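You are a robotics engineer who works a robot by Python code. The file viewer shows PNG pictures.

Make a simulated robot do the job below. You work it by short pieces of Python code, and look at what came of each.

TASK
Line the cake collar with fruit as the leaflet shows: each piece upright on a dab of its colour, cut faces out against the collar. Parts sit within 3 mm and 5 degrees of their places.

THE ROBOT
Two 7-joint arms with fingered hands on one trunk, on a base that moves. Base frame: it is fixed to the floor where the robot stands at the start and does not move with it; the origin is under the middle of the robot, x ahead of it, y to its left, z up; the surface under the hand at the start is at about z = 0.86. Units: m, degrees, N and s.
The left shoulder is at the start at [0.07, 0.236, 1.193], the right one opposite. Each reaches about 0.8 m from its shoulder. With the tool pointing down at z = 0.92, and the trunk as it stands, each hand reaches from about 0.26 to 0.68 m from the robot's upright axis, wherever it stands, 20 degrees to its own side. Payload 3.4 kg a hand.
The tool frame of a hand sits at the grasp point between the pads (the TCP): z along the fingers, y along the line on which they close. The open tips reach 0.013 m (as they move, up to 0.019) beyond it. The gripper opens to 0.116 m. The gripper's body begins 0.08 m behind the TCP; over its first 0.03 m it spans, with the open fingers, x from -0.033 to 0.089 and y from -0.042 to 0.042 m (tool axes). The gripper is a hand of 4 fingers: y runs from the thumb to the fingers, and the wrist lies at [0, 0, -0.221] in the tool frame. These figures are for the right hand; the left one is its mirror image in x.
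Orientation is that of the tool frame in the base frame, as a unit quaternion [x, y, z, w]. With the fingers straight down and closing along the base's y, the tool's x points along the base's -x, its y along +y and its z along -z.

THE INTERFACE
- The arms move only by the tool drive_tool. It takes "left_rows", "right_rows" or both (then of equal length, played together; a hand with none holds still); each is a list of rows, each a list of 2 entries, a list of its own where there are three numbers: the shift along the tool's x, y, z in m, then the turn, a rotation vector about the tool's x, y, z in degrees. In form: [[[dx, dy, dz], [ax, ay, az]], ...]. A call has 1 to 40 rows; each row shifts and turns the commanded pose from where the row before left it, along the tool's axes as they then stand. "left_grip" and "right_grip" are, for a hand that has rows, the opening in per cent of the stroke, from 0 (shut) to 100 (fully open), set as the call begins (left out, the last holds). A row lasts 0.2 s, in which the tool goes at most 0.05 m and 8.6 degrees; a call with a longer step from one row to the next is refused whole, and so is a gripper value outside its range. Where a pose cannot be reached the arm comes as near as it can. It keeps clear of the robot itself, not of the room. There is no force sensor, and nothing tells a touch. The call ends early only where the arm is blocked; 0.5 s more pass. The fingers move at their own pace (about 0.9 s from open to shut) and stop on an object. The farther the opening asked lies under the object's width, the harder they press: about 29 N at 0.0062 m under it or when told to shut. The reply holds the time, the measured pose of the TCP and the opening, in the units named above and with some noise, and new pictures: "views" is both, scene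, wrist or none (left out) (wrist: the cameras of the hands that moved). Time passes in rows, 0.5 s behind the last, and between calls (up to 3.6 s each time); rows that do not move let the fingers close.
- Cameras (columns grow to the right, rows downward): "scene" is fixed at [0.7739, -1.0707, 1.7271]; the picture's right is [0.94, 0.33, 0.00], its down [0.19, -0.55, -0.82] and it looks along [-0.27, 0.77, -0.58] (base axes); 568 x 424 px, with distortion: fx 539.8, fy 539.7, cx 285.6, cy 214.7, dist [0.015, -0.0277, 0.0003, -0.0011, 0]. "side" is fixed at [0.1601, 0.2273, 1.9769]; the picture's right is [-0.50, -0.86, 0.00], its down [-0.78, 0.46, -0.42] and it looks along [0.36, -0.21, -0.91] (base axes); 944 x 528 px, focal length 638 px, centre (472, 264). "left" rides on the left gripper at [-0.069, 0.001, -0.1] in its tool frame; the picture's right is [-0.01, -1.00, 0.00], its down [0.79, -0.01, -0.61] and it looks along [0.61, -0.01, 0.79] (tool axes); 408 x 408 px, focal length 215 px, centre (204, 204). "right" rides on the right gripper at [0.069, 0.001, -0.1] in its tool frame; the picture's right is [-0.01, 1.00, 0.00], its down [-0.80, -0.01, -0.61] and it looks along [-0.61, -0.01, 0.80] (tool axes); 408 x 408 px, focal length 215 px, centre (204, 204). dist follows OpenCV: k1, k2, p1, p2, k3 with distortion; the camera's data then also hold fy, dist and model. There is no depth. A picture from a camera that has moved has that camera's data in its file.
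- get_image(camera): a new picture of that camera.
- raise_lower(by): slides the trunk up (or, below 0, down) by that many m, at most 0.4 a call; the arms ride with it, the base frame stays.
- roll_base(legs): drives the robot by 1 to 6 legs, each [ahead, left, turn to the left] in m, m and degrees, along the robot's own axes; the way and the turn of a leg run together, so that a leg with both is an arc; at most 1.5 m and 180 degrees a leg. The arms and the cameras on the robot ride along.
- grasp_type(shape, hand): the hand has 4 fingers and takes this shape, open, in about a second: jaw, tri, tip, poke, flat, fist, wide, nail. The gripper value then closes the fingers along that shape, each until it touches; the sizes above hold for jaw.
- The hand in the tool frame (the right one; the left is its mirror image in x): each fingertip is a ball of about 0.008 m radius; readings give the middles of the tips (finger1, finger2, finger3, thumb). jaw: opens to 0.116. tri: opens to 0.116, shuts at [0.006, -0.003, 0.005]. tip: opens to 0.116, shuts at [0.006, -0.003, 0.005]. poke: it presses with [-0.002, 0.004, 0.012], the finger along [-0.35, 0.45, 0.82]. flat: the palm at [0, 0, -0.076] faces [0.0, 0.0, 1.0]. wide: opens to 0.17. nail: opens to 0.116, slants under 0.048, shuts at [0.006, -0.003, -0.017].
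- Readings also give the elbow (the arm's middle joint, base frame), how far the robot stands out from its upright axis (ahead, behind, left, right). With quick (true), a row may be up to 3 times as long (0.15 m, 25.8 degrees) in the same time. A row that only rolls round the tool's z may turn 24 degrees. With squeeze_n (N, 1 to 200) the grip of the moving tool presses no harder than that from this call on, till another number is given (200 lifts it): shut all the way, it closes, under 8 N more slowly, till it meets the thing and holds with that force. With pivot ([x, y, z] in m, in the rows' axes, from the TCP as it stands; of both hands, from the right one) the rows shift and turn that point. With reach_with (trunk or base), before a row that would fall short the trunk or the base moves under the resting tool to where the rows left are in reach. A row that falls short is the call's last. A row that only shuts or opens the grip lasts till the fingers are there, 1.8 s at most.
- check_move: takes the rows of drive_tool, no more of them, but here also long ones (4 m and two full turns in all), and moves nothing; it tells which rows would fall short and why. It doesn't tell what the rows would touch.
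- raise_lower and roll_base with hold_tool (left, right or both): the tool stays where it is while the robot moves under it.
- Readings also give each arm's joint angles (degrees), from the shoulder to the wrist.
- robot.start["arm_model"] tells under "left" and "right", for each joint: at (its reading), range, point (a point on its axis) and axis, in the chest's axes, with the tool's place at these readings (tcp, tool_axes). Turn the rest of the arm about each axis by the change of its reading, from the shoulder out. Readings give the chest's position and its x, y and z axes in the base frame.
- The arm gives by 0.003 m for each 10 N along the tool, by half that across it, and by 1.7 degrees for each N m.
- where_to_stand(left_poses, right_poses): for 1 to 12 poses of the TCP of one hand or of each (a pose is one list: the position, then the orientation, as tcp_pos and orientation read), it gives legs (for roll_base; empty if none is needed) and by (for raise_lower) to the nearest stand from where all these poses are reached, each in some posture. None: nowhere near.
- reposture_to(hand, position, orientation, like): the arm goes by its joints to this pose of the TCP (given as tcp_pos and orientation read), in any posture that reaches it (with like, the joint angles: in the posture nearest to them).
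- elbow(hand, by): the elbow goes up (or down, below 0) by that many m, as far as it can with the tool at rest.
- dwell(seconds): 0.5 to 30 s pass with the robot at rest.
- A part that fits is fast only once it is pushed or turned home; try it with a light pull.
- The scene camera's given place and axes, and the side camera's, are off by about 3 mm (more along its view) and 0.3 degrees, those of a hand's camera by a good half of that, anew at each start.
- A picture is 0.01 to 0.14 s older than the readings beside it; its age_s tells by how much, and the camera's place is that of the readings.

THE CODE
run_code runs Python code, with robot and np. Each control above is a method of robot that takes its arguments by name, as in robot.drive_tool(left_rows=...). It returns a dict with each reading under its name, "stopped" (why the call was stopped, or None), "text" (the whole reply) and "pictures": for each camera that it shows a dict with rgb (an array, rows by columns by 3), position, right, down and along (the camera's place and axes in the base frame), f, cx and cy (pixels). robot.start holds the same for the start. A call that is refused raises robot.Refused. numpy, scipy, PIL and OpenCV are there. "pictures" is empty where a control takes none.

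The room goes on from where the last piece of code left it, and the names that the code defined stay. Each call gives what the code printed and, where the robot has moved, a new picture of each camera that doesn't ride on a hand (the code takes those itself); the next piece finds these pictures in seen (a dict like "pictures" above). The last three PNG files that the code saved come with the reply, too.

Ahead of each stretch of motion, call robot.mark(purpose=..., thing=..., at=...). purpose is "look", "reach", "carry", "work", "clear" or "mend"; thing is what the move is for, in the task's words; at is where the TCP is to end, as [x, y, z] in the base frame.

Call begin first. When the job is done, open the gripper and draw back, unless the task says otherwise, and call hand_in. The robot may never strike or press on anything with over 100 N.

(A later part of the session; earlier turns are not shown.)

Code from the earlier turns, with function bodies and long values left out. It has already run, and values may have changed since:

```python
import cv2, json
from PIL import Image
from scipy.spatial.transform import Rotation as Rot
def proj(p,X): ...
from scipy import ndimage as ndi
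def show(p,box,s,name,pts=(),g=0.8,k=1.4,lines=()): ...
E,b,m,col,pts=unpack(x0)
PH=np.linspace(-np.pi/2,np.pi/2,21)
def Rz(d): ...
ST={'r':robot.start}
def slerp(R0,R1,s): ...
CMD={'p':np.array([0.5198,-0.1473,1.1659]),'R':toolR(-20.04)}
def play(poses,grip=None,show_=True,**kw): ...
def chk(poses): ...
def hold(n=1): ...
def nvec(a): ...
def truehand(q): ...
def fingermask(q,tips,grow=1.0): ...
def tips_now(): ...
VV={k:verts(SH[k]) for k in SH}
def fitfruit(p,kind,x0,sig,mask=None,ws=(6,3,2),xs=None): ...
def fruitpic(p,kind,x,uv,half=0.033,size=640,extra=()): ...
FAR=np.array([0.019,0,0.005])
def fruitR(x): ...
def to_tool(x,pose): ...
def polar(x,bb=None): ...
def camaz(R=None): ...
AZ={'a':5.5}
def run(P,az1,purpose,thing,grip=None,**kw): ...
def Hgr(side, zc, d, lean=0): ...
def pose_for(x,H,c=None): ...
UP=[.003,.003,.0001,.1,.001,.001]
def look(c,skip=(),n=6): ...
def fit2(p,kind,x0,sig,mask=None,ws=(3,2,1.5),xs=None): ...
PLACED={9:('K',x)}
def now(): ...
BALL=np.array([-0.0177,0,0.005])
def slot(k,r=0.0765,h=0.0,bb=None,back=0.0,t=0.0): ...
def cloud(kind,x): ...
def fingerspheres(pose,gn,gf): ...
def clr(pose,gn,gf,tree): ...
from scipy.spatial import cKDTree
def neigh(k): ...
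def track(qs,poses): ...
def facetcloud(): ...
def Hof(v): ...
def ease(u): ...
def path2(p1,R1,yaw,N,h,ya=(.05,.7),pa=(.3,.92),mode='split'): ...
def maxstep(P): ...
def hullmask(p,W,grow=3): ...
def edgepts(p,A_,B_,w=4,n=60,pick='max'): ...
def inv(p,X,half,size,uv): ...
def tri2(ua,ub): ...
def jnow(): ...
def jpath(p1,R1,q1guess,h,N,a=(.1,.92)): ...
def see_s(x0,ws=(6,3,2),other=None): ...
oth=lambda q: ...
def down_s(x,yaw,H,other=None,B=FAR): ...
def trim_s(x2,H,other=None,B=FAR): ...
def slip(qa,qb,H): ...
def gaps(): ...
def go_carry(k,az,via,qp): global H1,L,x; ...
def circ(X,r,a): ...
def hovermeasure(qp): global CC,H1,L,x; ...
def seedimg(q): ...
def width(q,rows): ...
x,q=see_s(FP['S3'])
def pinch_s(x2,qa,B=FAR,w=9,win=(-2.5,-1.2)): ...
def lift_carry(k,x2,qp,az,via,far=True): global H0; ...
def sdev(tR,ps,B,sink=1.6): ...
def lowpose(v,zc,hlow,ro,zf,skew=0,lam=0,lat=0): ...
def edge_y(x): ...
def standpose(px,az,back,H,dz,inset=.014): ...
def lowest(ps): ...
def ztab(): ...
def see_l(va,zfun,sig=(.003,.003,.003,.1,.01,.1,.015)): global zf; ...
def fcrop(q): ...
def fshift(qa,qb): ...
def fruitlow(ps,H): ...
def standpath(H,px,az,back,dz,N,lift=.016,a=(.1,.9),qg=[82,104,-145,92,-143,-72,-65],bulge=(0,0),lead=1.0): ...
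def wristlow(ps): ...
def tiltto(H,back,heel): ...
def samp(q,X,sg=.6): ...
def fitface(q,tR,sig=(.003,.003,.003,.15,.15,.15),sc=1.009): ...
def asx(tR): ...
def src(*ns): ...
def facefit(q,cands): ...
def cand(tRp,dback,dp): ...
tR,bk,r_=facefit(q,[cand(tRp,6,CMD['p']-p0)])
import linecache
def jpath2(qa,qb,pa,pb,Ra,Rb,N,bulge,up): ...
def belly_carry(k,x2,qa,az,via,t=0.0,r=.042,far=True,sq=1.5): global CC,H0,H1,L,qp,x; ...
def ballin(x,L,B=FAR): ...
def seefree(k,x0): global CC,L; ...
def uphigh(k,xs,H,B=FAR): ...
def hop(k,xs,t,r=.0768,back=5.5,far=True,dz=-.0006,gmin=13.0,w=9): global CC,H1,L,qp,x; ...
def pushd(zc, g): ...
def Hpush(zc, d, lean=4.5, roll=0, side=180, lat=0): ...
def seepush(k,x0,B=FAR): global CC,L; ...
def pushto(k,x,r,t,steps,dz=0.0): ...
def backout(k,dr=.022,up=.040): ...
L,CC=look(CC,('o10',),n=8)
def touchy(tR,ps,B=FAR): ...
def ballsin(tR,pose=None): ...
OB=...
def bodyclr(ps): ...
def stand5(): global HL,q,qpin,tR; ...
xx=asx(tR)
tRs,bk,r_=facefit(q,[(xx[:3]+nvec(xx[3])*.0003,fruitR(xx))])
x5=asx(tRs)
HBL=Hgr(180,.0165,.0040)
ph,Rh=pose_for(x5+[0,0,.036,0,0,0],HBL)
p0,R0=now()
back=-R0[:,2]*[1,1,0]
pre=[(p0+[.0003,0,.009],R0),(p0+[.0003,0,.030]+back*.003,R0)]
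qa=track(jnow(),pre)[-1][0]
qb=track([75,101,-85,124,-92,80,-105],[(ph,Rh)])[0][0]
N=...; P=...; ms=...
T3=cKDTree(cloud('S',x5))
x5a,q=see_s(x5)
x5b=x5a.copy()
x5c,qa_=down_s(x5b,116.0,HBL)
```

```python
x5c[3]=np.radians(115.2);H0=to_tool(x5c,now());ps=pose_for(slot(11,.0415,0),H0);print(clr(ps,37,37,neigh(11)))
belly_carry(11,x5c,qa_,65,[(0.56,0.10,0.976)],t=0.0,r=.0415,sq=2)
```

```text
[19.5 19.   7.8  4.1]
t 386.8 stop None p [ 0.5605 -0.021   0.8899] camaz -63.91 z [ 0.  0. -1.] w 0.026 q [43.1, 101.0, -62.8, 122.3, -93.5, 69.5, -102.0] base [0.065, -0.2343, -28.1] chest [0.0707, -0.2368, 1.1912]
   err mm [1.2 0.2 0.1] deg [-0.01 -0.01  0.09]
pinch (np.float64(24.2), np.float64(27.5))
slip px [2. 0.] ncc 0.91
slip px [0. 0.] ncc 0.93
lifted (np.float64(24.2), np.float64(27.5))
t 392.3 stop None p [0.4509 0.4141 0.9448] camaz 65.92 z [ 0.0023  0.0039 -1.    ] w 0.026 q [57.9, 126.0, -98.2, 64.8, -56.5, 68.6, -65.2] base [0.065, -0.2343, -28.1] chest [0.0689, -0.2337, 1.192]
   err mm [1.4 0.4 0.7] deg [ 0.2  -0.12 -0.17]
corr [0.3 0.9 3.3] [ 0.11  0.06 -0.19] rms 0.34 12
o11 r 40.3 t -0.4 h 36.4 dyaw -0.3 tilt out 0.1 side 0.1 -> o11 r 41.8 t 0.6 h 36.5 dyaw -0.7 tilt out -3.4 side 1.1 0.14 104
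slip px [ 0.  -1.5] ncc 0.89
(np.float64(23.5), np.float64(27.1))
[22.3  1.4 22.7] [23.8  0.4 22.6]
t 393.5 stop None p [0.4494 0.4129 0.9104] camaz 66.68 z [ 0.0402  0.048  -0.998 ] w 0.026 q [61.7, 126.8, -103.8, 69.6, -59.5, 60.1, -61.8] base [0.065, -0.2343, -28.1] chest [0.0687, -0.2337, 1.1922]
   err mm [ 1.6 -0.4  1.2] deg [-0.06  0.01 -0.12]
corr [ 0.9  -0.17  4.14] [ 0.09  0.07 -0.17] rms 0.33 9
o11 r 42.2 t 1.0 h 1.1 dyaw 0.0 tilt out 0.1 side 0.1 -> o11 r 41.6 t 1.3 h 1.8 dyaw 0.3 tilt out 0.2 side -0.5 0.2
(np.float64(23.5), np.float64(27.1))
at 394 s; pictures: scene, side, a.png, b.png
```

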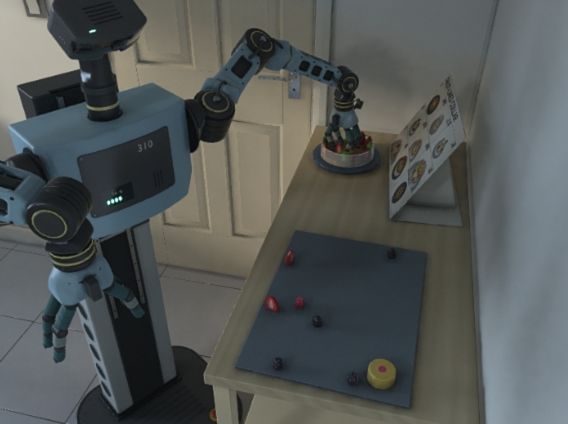

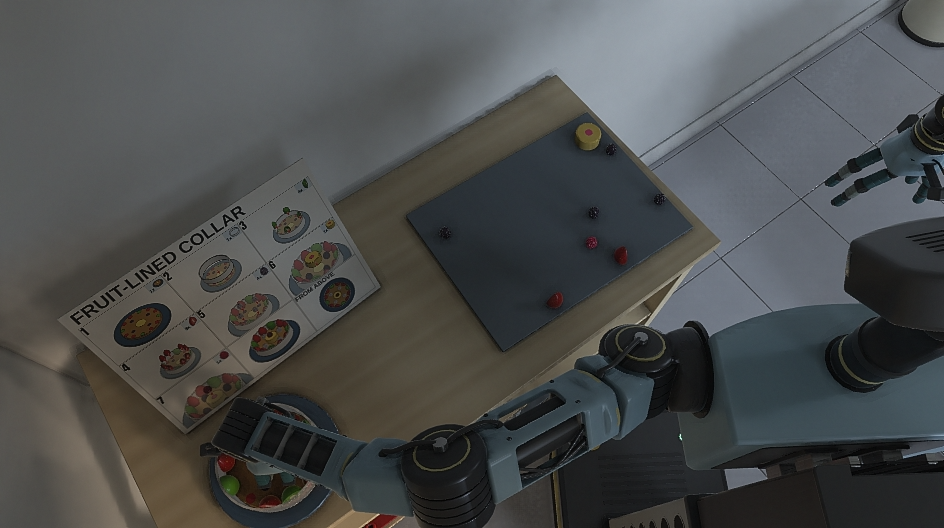

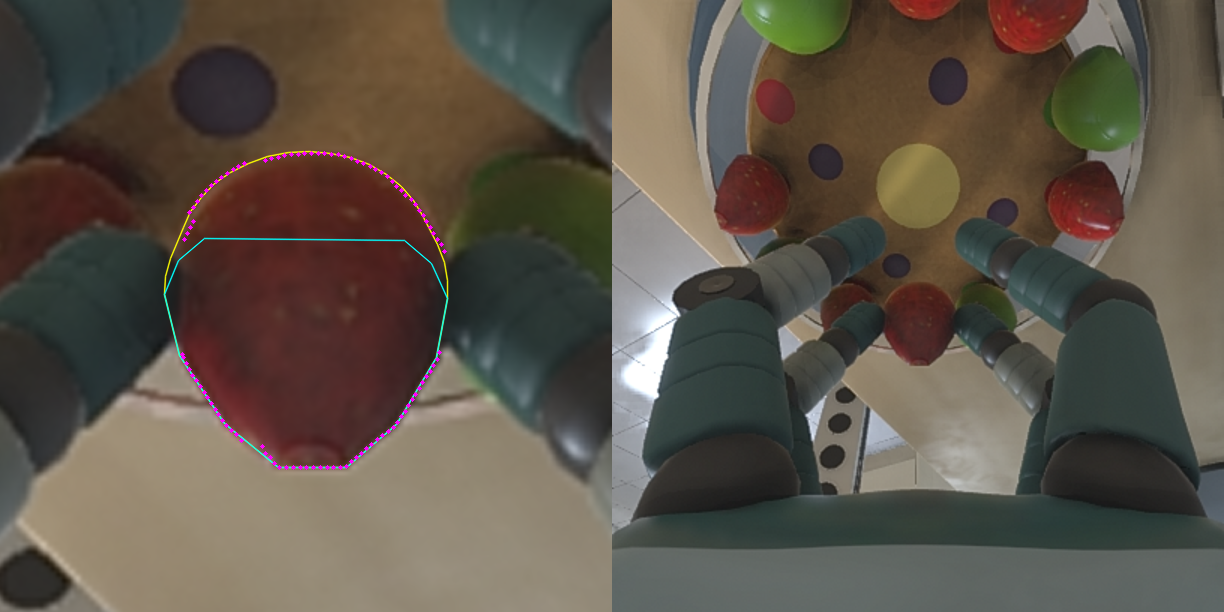

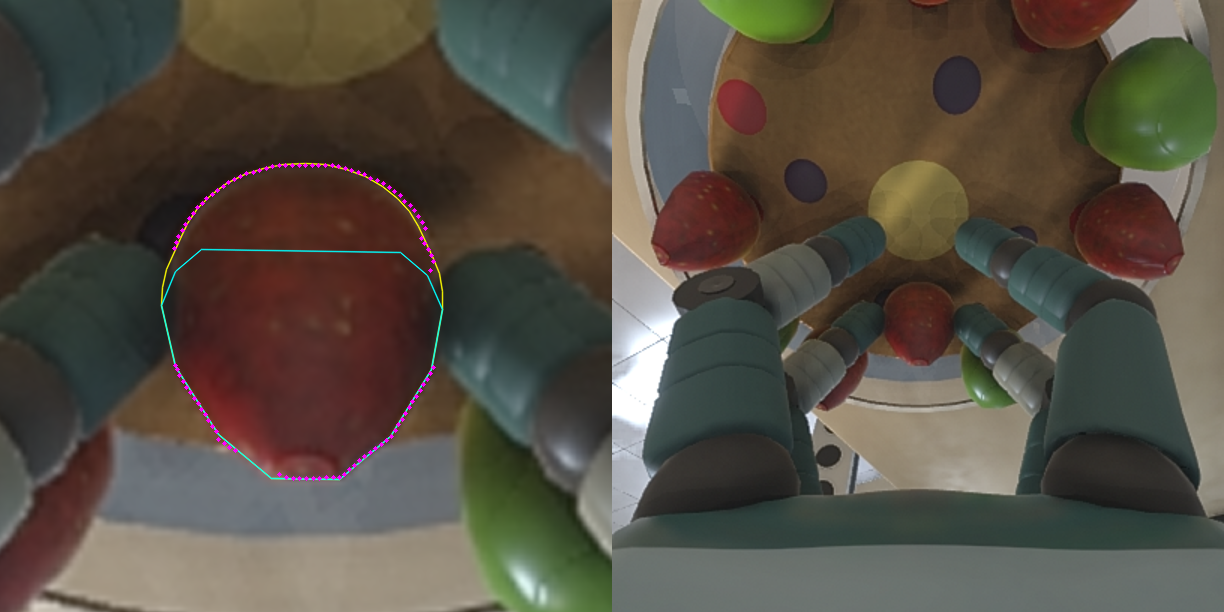

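```python
def behind(k,x,roll,side=180,d=.0262,lean=4.5,zc=.0148):
    global L,CC
    B=FAR if side==180 else BALL
    robot.mark(purpose='clear',thing='strawberry',at=[float(v) for v in CMD['p']]);play(hold(1),grip=37/1.16,show_=False);print(gaps())
    xs=seefree(k,x);print(ballin(xs,L,B));xs[3]=b[3]+np.radians(30*k)
    if min(gaps())<34.5: print('not open');return xs
    p1,R1=pose_for(xs,Hpush(zc,d,lean,roll,side),CC);p0,R0=now();c0,c1=p0+R0@B,p1+R1@B;P=[]
    for s,l in ((.2,.1),(.6,.55),(.9,.9),(1,1)):
        R=slerp(R0,R1,l);P.append((c0+(c1-c0)*s-R@B,R))
    TS=cKDTree(cloud('S',xs));print([float(clr((p+CC[0],R),37,36,TS).min()) for p,R in P],[float(clr((p+CC[0],R),37,36,neigh(k)).min()) for p,R in P])
    run(P,AZ['a']+((camaz(R1)-AZ['a']+180)%360-180),'reach','strawberry')
    x2=seefree(k,xs);print('ball',ballin(x2,L,B));return x2
for ro in (-3,-4,-5,-6): print(ro,clr(pose_for(slot(11,.077),Hpush(.0145,.0225,4.5,ro)),-2,-2,neigh(11)))
xs=behind(11,x,-4.5)
```

```text
-3 [21.3 28.3  3.3  1.7]
-4 [20.7 28.4  2.9  2.2]
-5 [20.  28.6  2.5  2.7]
-6 [19.3 28.8  2.   3.2]
(np.float64(37.5), np.float64(37.4))
corr [ 0.75 -0.08  4.04] [ 0.12  0.03 -0.16] rms 0.24 8
upright o11 r 42.7 t 1.4 h 0.0 dyaw -3.9 tilt out 0.0 side 0.0 0.47 132
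free z  o11 r 41.5 t 1.2 h 2.2 dyaw -1.0 tilt out 0.0 side 0.0 0.19
[-4.2 -0.9 18.8]
[4.3, 7.5, 11.2, 12.7] [7.9, 8.5, 11.1, 11.6]
t 395.8 stop None p [0.4599 0.4343 0.9039] camaz 65.05 z [ 0.0385 -0.101  -0.9941] w 0.0376 q [73.6, 113.8, -113.0, 41.1, -49.8, 74.7, -78.3] base [0.065, -0.2343, -28.1] chest [0.0687, -0.2336, 1.1922]
   err mm [1.9 0.8 1.3] deg [ 0.16 -0.01 -0.21]
corr [ 0.58 -0.35  4.21] [-0.   -0.11 -0.11] rms 0.23 7
upright o11 r 42.6 t 1.4 h 0.0 dyaw 0.4 tilt out 0.0 side 0.0 0.32 132
free z  o11 r 41.1 t 1.3 h 1.6 dyaw -2.7 tilt out 0.0 side 0.0 0.2
ball [-25.7   0.2  15.1]
at 396 s; pictures: scene, side, a.png
```

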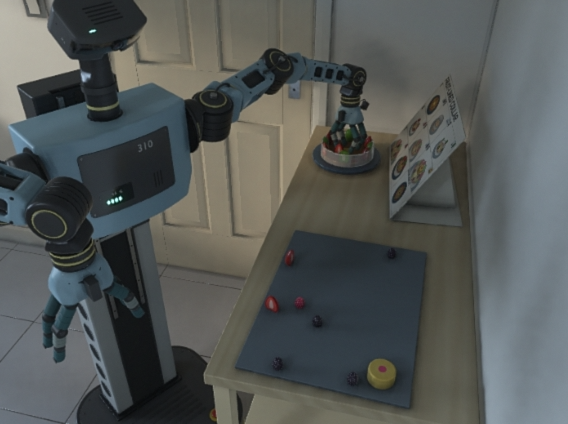

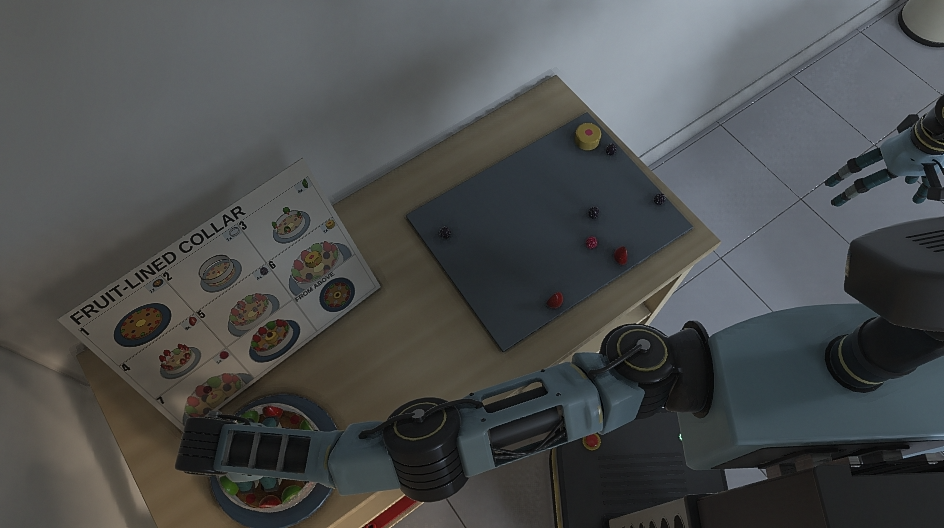

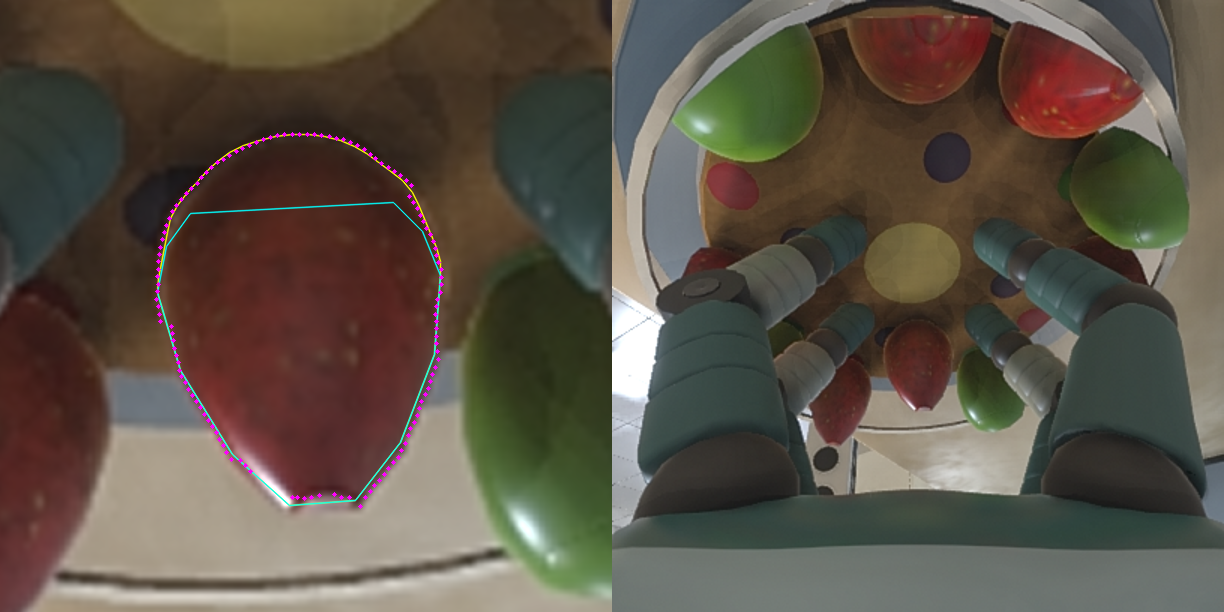

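```python
TOPV={5:L}
def topfit(Lq,ks,pic=None):
    m=fingermask(Lq,tips_now(),1);ims=[]
    for k in ks:
        kind,xp=PLACED[k];xx,rms,uv=fit2(Lq,kind,xp,UP,m,ws=(3,2,1.5));print('  top',kind,polar(xx),'rms %.2f n %d'%(rms,len(uv)));ims.append(fruitpic(Lq,kind,xx,uv,size=450))
    if pic: Image.fromarray(np.hstack(ims)).save(pic)
topfit(L,(6,5,4),'b.png')
def closepush(k,xs,B=FAR,r=.0725,t=0.0):
    bl=ballin(xs,L,B);a=b[3]+np.radians(30*k);n_=nvec(a);t_=np.array([-n_[1],n_[0],0]);gap=(-bl[0]-23.6)*1e-3
    robot.mark(purpose='reach',thing='strawberry',at=[float(v) for v in CMD['p']]);play(hold(1),grip=1/1.16,show_=False);print(gaps())
    if max(gaps())>5: play(hold(2),show_=False);print(gaps())
    d=np.r_[b[:3]]+r*n_+t*t_-xs[:3];d[2]=0;p0,R0=now();pa=p0+n_*gap-t_*bl[1]*1e-3+[0,0,(14.6-bl[2])*1e-3*.5]
    run([(pa,R0)]+[(pa+d*s,R0) for s in (.07,.24,.46,.68,.88,1)],AZ['a'],'work','strawberry');x0=xs.copy();x0[:2]+=d[:2];x0[3]=a
    return seepush(k,x0,B)
xs4=closepush(11,xs)
```

```text
top K o6 r 77.1 t 1.2 h 0.1 dyaw -7.3 tilt out 0.0 side -0.0 rms 0.38 n 138
  top S o5 r 76.0 t -0.9 h 0.1 dyaw 5.2 tilt out 0.0 side -0.0 rms 0.26 n 145
  top S o4 r 77.9 t 0.8 h 0.1 dyaw -1.9 tilt out 0.0 side -0.0 rms 0.37 n 185
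(np.float64(-3.5), np.float64(-1.3))
t 400.0 stop None p [0.445  0.4067 0.903 ] camaz 65.15 z [ 0.0403 -0.0999 -0.9942] w 0.0 q [67.4, 123.5, -107.8, 60.2, -52.5, 68.6, -71.2] base [0.065, -0.2343, -28.1] chest [0.0686, -0.2337, 1.1922]
   err mm [1.8 1.6 0.7] deg [ 0.22 -0.1  -0.11]
corr [ 0.11 -0.14  3.97] [ 0.09 -0.03 -0.13] rms 0.22 9
upright o11 r 70.0 t 2.5 h -0.0 dyaw -2.9 tilt out -0.0 side 0.0 0.22 36 ball [-20.9  -4.3  14.6] (np.float64(-3.5), np.float64(-2.3))
free    o11 r 72.2 t 3.5 h 0.1 dyaw 0.3 tilt out 0.0 side 1.9 0.24 50 ball [-23.4  -4.5  14.3]
at 400 s; pictures: scene, side, b.png, a.png
```

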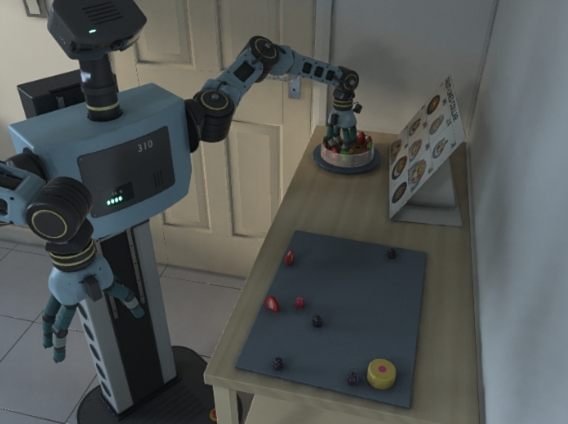

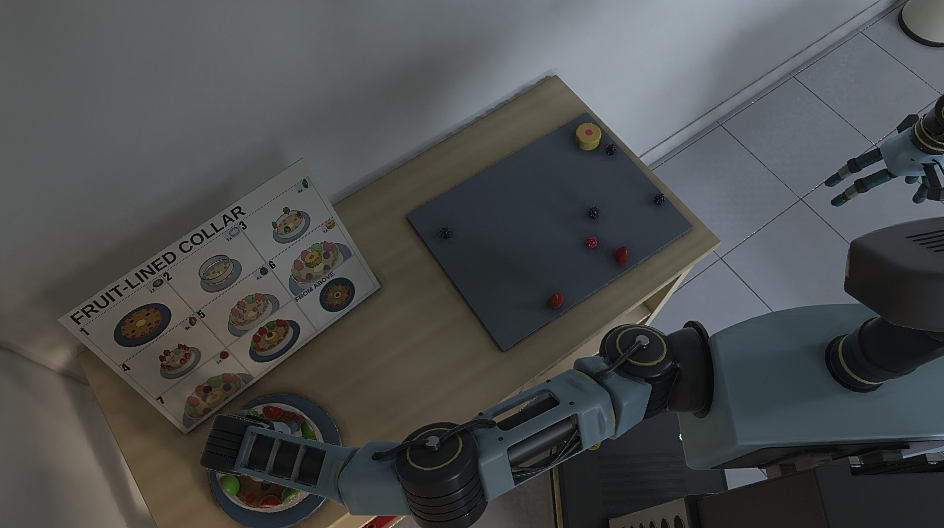

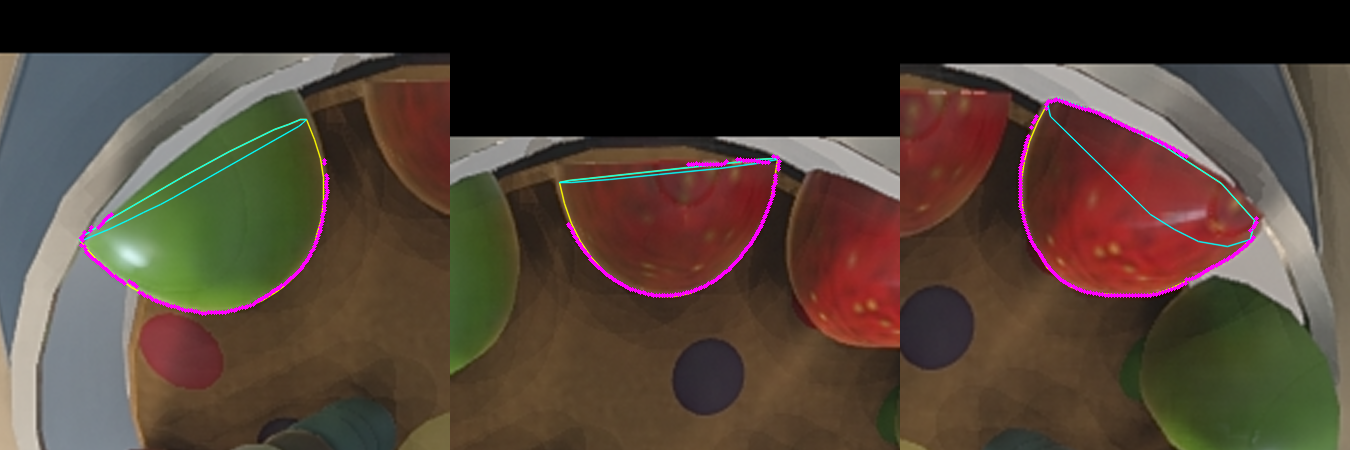

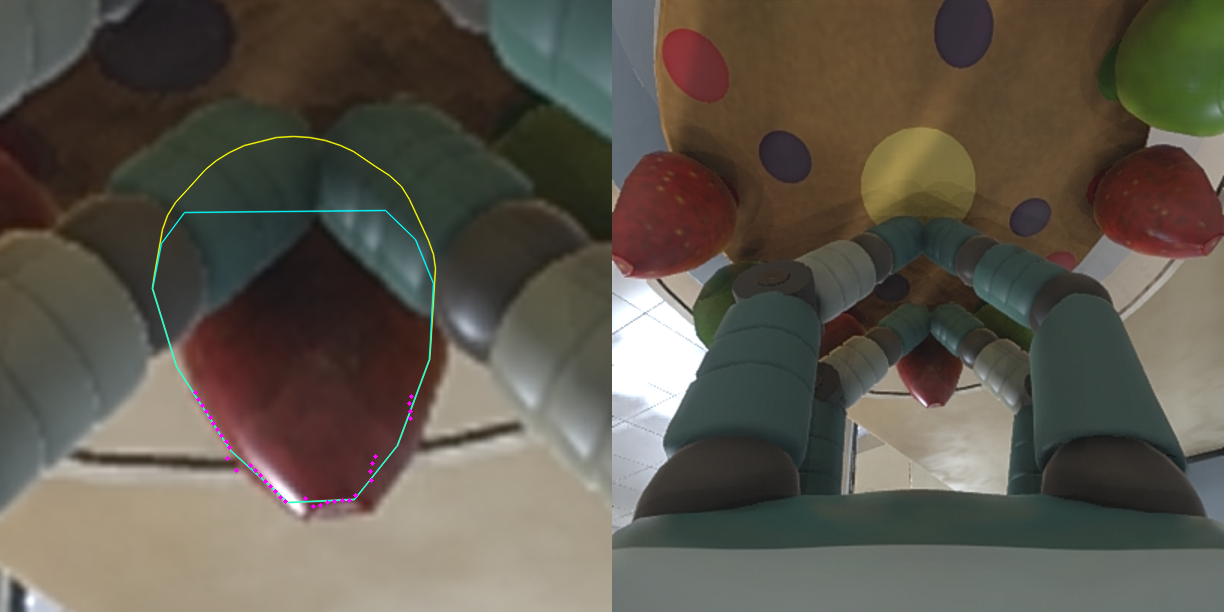

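```python
print(np.array(tips_now())[:,:3]*1000)
L,CC=look(CC,('o11',),n=10);m=fingermask(L,tips_now(),1)
for t0 in (.003,.005):
  for dy in (-8,0,8):
    x0=slot(11,.072,0,t=t0);x0[3]+=np.radians(dy)
    xa,rms,uv=fit2(L,'S',x0,UP,m,ws=(4,2.5,1.5));print('upright',polar(xa),round(rms,2),len(uv),ballin(xa,L))
xa2,rms,uv2,sd=fitfruit(L,'S',xa,(.003,.003,.0001,.2,.001,.001),m,ws=(3,2));print('colour',polar(xa2),rms,len(uv2))
Image.fromarray(np.hstack([fruitpic(L,'S',xa,uv,size=612),show(L,(140,170,300,290),5.1,None,g=.7)])).save('a.png')
s=robot.get_image(camera='scene')['pictures']['scene'];Image.fromarray(s['rgb'][105:185,305:385]).resize((880,880),Image.BICUBIC).save('c.png')
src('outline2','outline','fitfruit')
```

```text
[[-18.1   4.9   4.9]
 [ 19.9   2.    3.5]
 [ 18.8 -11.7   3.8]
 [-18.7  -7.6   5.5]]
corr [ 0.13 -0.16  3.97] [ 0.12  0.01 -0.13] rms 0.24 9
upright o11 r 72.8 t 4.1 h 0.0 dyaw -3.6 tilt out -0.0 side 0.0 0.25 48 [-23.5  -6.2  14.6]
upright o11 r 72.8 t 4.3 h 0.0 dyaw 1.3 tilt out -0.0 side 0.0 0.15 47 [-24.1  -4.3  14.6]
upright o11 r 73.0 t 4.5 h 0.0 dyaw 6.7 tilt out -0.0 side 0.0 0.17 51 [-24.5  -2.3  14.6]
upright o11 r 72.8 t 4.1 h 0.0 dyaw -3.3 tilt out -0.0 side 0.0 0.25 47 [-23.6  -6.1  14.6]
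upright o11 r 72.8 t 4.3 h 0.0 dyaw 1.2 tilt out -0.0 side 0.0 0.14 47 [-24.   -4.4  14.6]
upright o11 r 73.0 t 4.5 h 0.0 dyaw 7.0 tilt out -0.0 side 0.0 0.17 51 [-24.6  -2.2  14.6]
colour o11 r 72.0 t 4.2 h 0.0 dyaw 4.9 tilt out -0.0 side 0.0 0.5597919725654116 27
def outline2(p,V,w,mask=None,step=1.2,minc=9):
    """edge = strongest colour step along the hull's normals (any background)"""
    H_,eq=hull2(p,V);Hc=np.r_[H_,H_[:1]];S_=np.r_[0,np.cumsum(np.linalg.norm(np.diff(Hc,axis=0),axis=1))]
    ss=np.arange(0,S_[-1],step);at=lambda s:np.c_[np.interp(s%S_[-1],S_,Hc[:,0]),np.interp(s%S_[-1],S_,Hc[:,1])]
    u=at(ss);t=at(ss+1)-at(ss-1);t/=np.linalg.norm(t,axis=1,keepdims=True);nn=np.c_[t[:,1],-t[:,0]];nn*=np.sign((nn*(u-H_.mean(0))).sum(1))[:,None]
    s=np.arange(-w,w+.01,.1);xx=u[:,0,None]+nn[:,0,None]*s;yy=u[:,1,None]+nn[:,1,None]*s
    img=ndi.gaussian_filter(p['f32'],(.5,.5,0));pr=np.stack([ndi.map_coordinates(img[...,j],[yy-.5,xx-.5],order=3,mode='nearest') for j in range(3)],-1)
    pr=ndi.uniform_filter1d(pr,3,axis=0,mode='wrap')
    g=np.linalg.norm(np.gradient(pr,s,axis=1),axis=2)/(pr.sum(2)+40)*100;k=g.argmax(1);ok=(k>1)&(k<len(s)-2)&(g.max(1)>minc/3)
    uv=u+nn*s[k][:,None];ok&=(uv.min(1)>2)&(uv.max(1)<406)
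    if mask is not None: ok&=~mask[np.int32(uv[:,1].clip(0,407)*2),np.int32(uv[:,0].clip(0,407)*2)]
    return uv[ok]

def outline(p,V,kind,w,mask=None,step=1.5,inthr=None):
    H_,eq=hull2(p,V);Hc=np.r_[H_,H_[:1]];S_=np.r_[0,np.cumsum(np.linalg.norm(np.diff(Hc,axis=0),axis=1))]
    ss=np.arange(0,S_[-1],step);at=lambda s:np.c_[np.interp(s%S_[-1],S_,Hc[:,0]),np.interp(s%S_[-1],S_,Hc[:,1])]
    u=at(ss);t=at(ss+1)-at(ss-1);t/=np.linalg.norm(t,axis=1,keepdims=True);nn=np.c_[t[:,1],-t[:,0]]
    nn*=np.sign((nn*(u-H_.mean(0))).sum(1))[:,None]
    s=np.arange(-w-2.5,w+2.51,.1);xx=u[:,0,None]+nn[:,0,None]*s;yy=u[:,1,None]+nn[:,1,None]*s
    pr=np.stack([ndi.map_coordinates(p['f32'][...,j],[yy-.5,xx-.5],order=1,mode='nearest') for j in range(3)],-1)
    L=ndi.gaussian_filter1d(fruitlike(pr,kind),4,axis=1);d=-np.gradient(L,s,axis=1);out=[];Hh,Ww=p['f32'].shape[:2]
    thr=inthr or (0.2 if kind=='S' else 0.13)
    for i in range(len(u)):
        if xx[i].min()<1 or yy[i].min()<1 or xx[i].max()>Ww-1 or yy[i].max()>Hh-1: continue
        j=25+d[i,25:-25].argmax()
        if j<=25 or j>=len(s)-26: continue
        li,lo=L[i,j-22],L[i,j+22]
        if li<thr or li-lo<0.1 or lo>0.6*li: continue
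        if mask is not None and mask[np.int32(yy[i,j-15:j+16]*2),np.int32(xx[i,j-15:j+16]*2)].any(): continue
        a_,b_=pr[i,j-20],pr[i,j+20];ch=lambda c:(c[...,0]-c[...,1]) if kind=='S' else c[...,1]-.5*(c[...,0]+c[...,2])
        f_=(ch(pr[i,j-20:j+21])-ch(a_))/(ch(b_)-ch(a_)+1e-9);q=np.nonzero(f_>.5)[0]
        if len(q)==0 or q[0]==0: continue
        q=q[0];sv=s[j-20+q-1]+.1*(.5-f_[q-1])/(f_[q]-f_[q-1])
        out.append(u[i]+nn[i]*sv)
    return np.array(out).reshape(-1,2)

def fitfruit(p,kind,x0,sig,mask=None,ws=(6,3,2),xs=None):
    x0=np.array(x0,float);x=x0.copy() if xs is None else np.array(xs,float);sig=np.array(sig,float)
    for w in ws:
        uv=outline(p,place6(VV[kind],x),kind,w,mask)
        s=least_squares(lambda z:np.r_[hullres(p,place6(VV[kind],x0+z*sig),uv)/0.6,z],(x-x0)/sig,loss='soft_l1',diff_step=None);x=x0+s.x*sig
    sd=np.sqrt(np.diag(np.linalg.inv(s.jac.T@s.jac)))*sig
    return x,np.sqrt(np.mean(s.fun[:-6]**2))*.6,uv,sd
at 400 s; pictures: a.png, c.png
```

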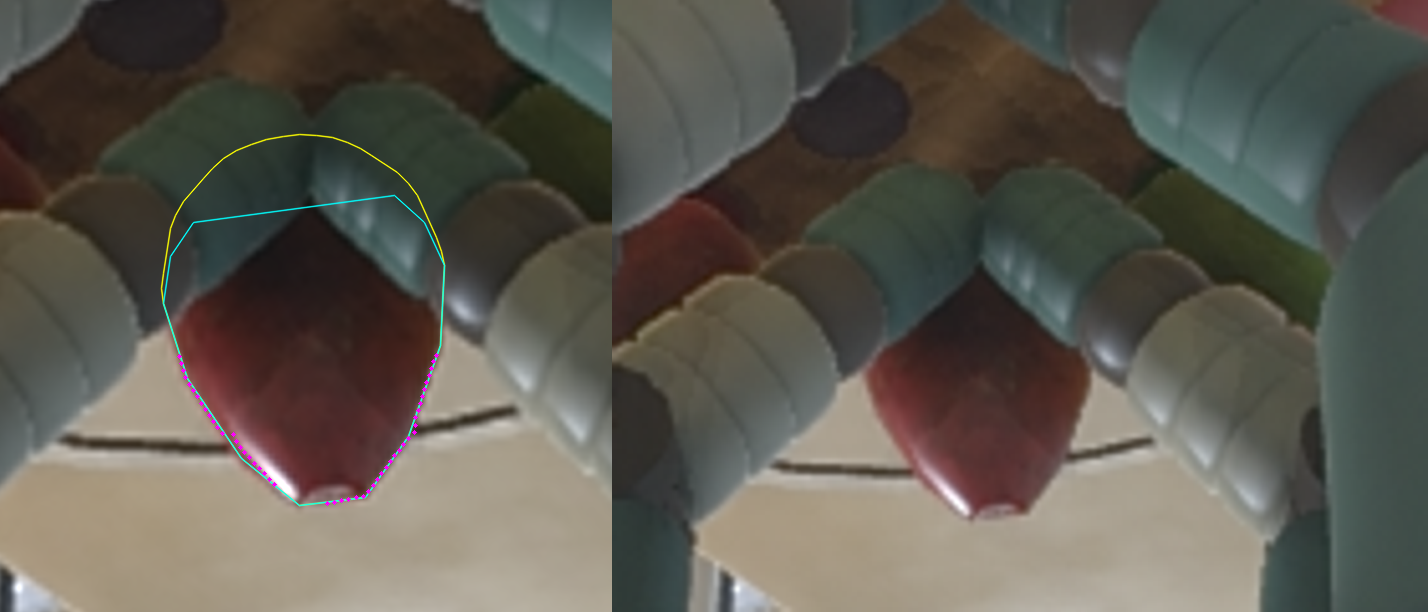

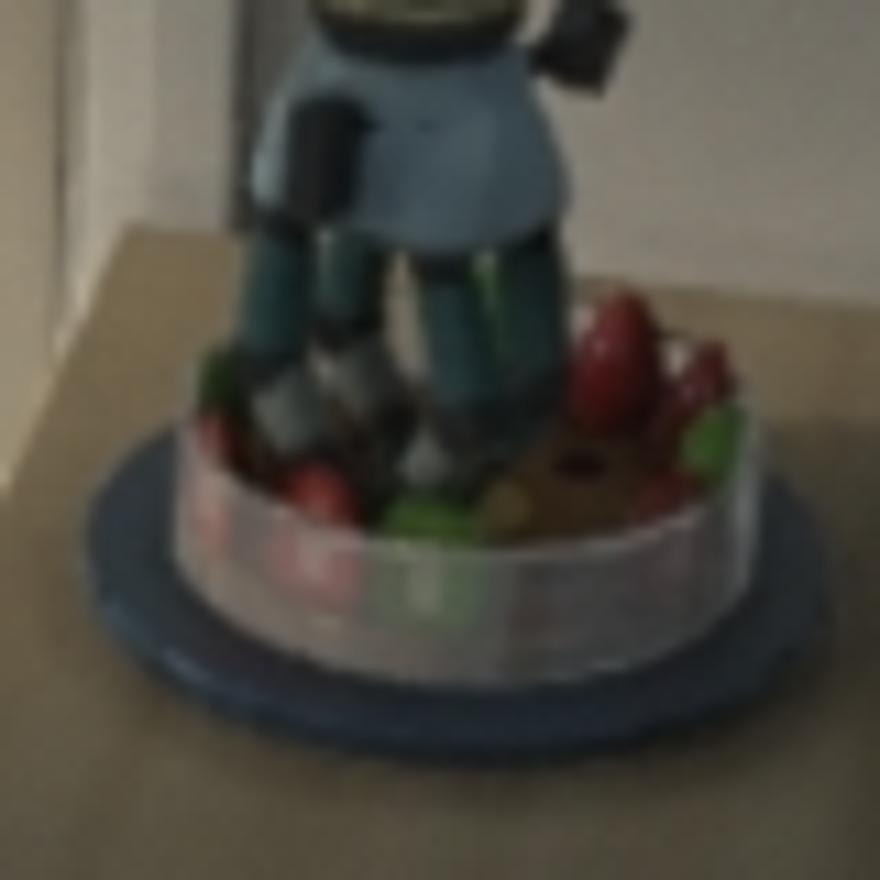

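```python
L,CC=look(CC,('o11',),n=30)
PROF=(np.array([0,5,12,23,33.8,40])*1e-3,np.array([12.4,15.3,16.35,13.9,8.7,3.3])*1e-3)
def backmap(p,x,A=np.arange(-80,80.1,.5),Z=np.arange(40,8,-.125)*1e-3,sc=1.01):
    a,z=np.meshgrid(np.radians(A),Z);r=np.interp(z,*PROF)*sc
    P_=np.stack([-r*np.cos(a),r*np.sin(a),z*sc],-1).reshape(-1,3)@fruitR(x).T+x[:3];u=proj(p,P_)
    return np.stack([ndi.map_coordinates(p['f32'][...,j],[u[:,1]-.5,u[:,0]-.5],order=3) for j in range(3)],-1).reshape(a.shape+(3,))
def hp(I): g=np.log(I[...,1]+8);return ndi.gaussian_filter(g,2)-ndi.gaussian_filter(g,12)
xr=xs.copy();xr[3]=b[3]+np.radians(330)
xc=slot(11,.0729,0,t=.0043)
I0=backmap(TOPV[5],xr);I1=backmap(L,xc)
v8=lambda g:np.uint8((128+g*900).clip(0,255))
Image.fromarray(np.vstack([np.hstack([np.uint8((I0*2).clip(0,255)),np.uint8((I1*2).clip(0,255))]),np.hstack([np.dstack([v8(hp(I0))]*3),np.dstack([v8(hp(I1))]*3)])])).resize((1284,1024)).save('a.png')
```

```text
corr [ 0.13 -0.16  3.97] [ 0.12  0.01 -0.13] rms 0.24 9
at 400 s; pictures: a.png
```

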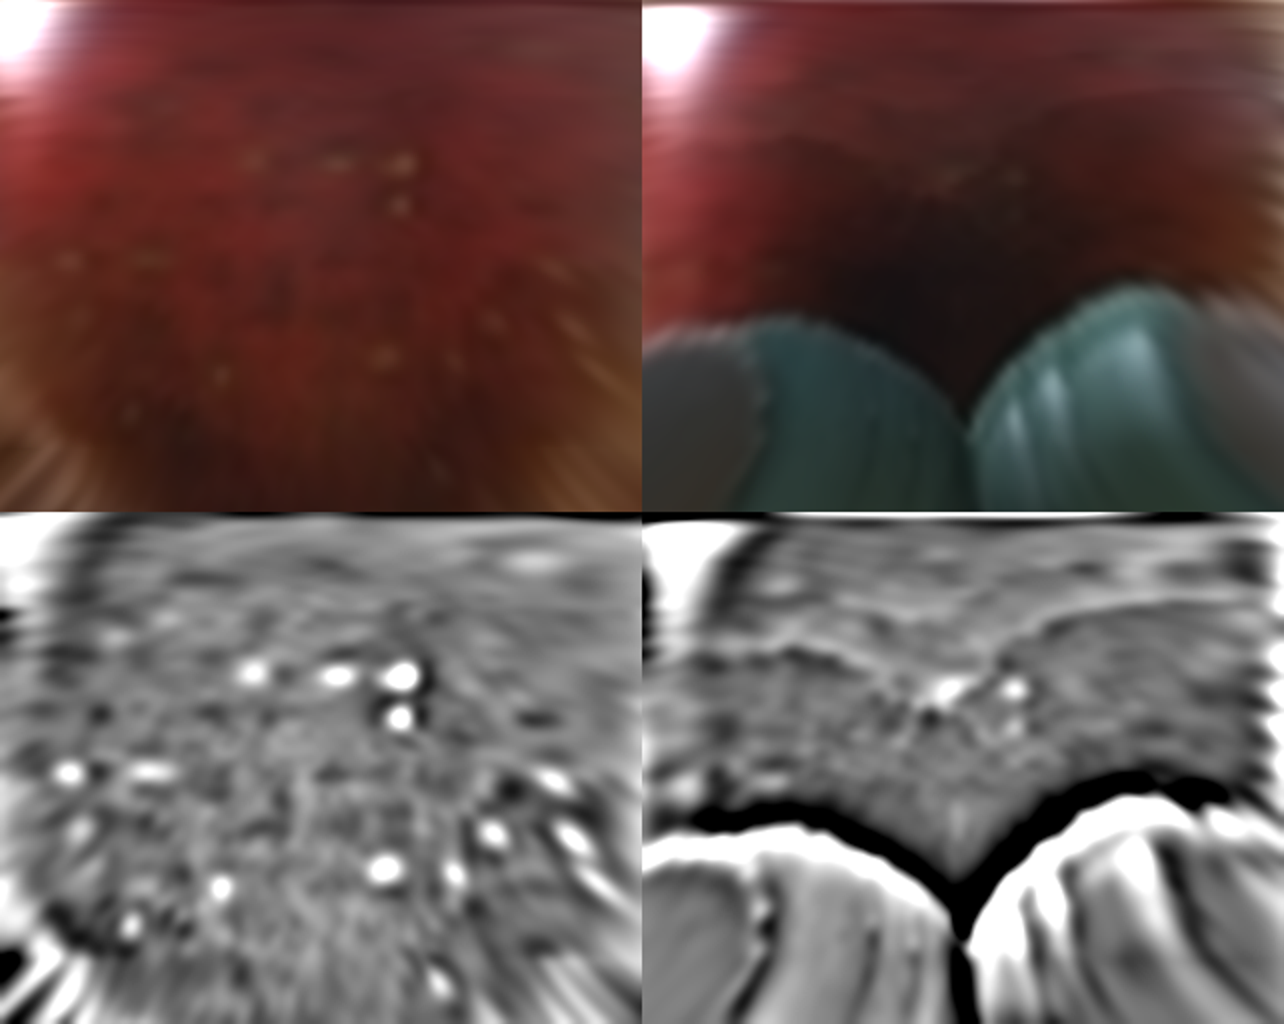

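```python
def fsph(pose):
    T=np.array(tips_now())[:,:3];t,R=pose;S=fingerspheres((np.zeros(3),np.eye(3)),-2,-2).copy()
    for i,j in enumerate((0,3,1,2)):
        y0=S[i,0,1];w=np.clip(1-(0.005-S[i,:,2])/.09,0,1);S[i,:,1]+=(T[j,1]-y0)*w
    S[...,:3]=S[...,:3]@R.T+t;return S
def clr2(pose,tree):
    S=fsph(pose);return ((tree.query(S[...,:3].reshape(-1,3))[0].reshape(4,-1)-S[...,3]).min(1)*1000).round(1)
k=11;a=b[3]+np.radians(30*k);n_=nvec(a);t_=np.array([-n_[1],n_[0],0]);th=truehand(L)
Bp=np.array([.0192,-.0117,.0042]);Bm=np.array([.0195,.002,.0042])
def pol(v): d=v-b[:3];return np.round([d@n_*1000,d@t_*1000,d[2]*1000],1)
print(pol(th[0]+th[1]@Bp),pol(th[0]+th[1]@Bm),clr2(th,neigh(11)))
def steer(dr,dt,yaw,roll,dz=0):
    p0,R0=now();c=p0+R0@Bp;R=Rz(yaw)@Rot.from_rotvec(-n_*np.radians(roll)).as_matrix()@R0
    return c+n_*dr+t_*dt+[0,0,dz]-R@Bp,R
off=th[0]-CMD['p']
for yaw,roll in ((0,0),(-6,0),(-6,-3),(-6,-5),(-6,-7)):
    p,R=steer(.0064,-.0028,yaw,roll);ps=(p+off,CC[1]@R);print(yaw,roll,clr2(ps,neigh(11)),[pol(ps[0]+ps[1]@c).tolist() for c in (Bp,Bm,[-.018,.005,.005],[-.018,-.0076,.005])])
```

```text
Traceback (most recent call last):
  File "code291", line 11, in <module>
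    print(pol(th[0]+th[1]@Bp),pol(th[0]+th[1]@Bm),clr2(th,neigh(11)))
                                                          ~~~~~^^^^
  File "code149", line 6, in neigh
    return cKDTree(np.concatenate([cloud(*PLACED[j]) for j in PLACED if j!=k and isinstance(j,(int,np.integer))]))
                                   ~~~~~^^^^^^^^^^^^
  File "code132", line 3, in cloud
    z,r=PROF[kind];zz=np.arange(0,z[-1]+.01,.6);rr=np.interp(zz,z,r);o=[]
        ~~~~^^^^^^
TypeError: tuple indices must be integers or slices, not str
at 400 s; pictures: none, as the robot has not moved
```

```python
SPROF=PROF
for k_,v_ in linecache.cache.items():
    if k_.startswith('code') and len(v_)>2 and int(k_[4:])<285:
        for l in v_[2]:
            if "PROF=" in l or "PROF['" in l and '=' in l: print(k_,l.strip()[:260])
for kind in 'SK':
    V=np.array(VV[kind]).reshape(-1,len(PH),3);print(kind,(V[:,0,2]*1000).round(2).tolist(),(np.linalg.norm(V[:,0,:2],axis=1)*1000).round(2).tolist())
```

```text
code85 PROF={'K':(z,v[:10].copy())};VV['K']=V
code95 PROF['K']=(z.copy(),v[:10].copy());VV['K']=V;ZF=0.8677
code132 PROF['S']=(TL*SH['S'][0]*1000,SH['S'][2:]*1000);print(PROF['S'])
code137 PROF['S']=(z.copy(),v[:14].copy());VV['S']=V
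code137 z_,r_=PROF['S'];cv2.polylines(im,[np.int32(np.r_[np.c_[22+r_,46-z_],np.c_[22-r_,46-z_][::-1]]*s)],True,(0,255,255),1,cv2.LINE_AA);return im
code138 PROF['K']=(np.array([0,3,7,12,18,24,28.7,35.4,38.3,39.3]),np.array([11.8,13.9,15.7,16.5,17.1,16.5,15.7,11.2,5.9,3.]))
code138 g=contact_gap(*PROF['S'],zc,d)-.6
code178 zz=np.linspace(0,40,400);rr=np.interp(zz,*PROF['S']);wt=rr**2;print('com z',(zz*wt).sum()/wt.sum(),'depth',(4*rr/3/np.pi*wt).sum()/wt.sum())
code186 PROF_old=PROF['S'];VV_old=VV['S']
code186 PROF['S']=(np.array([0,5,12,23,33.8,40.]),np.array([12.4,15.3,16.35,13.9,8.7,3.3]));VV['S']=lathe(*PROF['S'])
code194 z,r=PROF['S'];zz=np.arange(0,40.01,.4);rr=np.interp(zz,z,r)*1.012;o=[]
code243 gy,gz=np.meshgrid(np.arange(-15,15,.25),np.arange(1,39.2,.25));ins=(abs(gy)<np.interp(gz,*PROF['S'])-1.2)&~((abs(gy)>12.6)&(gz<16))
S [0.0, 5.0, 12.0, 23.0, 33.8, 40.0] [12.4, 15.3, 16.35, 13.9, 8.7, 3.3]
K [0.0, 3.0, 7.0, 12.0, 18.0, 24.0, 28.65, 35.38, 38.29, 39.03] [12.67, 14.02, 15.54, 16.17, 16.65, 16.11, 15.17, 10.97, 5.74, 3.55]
at 400 s; pictures: none, as the robot has not moved
```

```python
PROF={'S':(np.array([0,5,12,23,33.8,40.]),np.array([12.4,15.3,16.35,13.9,8.7,3.3])),'K':(np.array([0,3,7,12,18,24,28.7,35.4,38.3,39.3]),np.array([11.8,13.9,15.7,16.5,17.1,16.5,15.7,11.2,5.9,3.]))}
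def backmap(p,x,A=np.arange(-80,80.1,.5),Z=np.arange(40,8,-.125)*1e-3,sc=1.01):
    a,z=np.meshgrid(np.radians(A),Z);r=np.interp(z,*SPROF)*sc
    P_=np.stack([-r*np.cos(a),r*np.sin(a),z*sc],-1).reshape(-1,3)@fruitR(x).T+x[:3];u=proj(p,P_)
    return np.stack([ndi.map_coordinates(p['f32'][...,j],[u[:,1]-.5,u[:,0]-.5],order=3) for j in range(3)],-1).reshape(a.shape+(3,))
def pol(v): d=v-b[:3];return np.round([d@n_*1000,d@t_*1000,d[2]*1000],1)
print(pol(th[0]+th[1]@Bp),pol(th[0]+th[1]@Bm),clr2(th,neigh(11)))
def steer(dr,dt,yaw,roll,dz=0):
    p0,R0=now();c=p0+R0@Bp;R=Rz(yaw)@Rot.from_rotvec(-n_*np.radians(roll)).as_matrix()@R0
    return c+n_*dr+t_*dt+[0,0,dz]-R@Bp,R
off=th[0]-CMD['p']
for yaw,roll in ((0,0),(-6,0),(-6,-3),(-6,-5),(-6,-7)):
    p,R=steer(.0064,-.0028,yaw,roll);ps=(p+off,CC[1]@R);print(yaw,roll,clr2(ps,neigh(11)),[pol(ps[0]+ps[1]@np.array(c)).tolist() for c in (Bp,Bm,[-.018,.005,.005],[-.018,-.0076,.005])])
```

```text
[49.  11.  16.3] [49.3 -2.7 15.2] [23.8 33.8  8.3  3.4]
0 0 [18.6 29.   2.5  2.1] [[55.4, 8.2, 16.3], [55.7, -5.5, 15.2], [18.4, -8.2, 11.4], [18.4, 4.3, 12.3]]
-6 0 [23.7 26.6  4.7  1.6] [[55.4, 8.2, 16.3], [54.3, -5.5, 15.2], [16.9, -4.3, 11.4], [18.2, 8.2, 12.3]]
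-6 -3 [21.6 27.1  3.5  2.6] [[55.4, 8.2, 16.3], [54.3, -5.4, 14.5], [16.9, -4.0, 10.5], [18.2, 8.5, 12.1]]
-6 -5 [20.3 27.5  2.7  3.2] [[55.4, 8.2, 16.3], [54.3, -5.3, 14.1], [16.9, -3.8, 9.9], [18.2, 8.6, 12.0]]
-6 -7 [18.9 27.9  1.9  3.7] [[55.4, 8.2, 16.3], [54.3, -5.2, 13.6], [16.9, -3.5, 9.4], [18.2, 8.8, 11.9]]
at 400 s; pictures: none, as the robot has not moved
```

```python
P=[steer(.0043*s,-.0023*s,-6*l,-2*l,-.0008*l) for s,l in ((.15,.6),(.55,1),(1,1))]
run(P,AZ['a']-6,'work','strawberry')
def seedyaw(Iref,p,x,win=(slice(55,125),slice(150,225))):
    I1=backmap(p,x);g0,g1=hp(Iref).clip(-.02,.12).astype(np.float32),hp(I1).clip(-.02,.12).astype(np.float32)
    T=g0[win];y0,x0=win[0].start-25,win[1].start-45;r=cv2.matchTemplate(g1[y0:win[0].stop+25,x0:win[1].stop+45],T,cv2.TM_CCOEFF_NORMED);j=np.unravel_index(r.argmax(),r.shape)
    print('seed shift: dyaw %.1f  dz %.2f  ncc %.2f'%(-(j[1]-45)*.5,(j[0]-25)*.125,r.max()))
    return np.hstack([np.dstack([v8(hp(Iref))]*3),np.dstack([v8(hp(I1))]*3)])
def check11(x0):
    global L,CC
    L,CC=look(CC,('o11',),n=24);m=fingermask(L,tips_now(),1);th=truehand(L)
    xa,rms,uv=fit2(L,'S',x0,(.003,.003,.0001,.04,.001,.001),m,ws=(4,2.5,1.5));print('upright',polar(xa),round(rms,2),len(uv))
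    T=np.array(tips_now())[:,:3];print('balls',pol(th[0]+th[1]@T[2]),pol(th[0]+th[1]@T[1]))
    xz=xa.copy();xz[3]=a;im=seedyaw(I0,L,xz)
    Image.fromarray(np.vstack([np.hstack([fruitpic(L,'S',xa,uv,size=642),show(L,(0,0,408,408),642/408,None)[:642,:642]]),cv2.resize(im,(1284,512))])).save('a.png');return xa
x0=slot(11,.0768,0,t=.0025);x0[3]+=np.radians(4)
xs5=check11(x0)
```

```text
t 401.1 stop None p [0.4428 0.4027 0.902 ] camaz 59.01 z [ 0.0574 -0.1212 -0.991 ] w 0.0 q [69.5, 123.9, -108.5, 59.6, -52.2, 69.3, -78.3] base [0.065, -0.2343, -28.1] chest [0.0686, -0.2339, 1.1922]
   err mm [1.1 0.4 0.9] deg [ 0.21 -0.   -0.1 ]
corr [0.61 0.11 3.51] [ 0.28 -0.21 -0.15] rms 0.40 10
upright o11 r 76.1 t 2.6 h -0.0 dyaw 3.9 tilt out -0.0 side 0.0 0.09 47
balls [52.4  9.  15.3] [52.1 -4.7 14.1]
seed shift: dyaw 5.0  dz 0.62  ncc 0.76
at 401 s; pictures: scene, side, a.png
```

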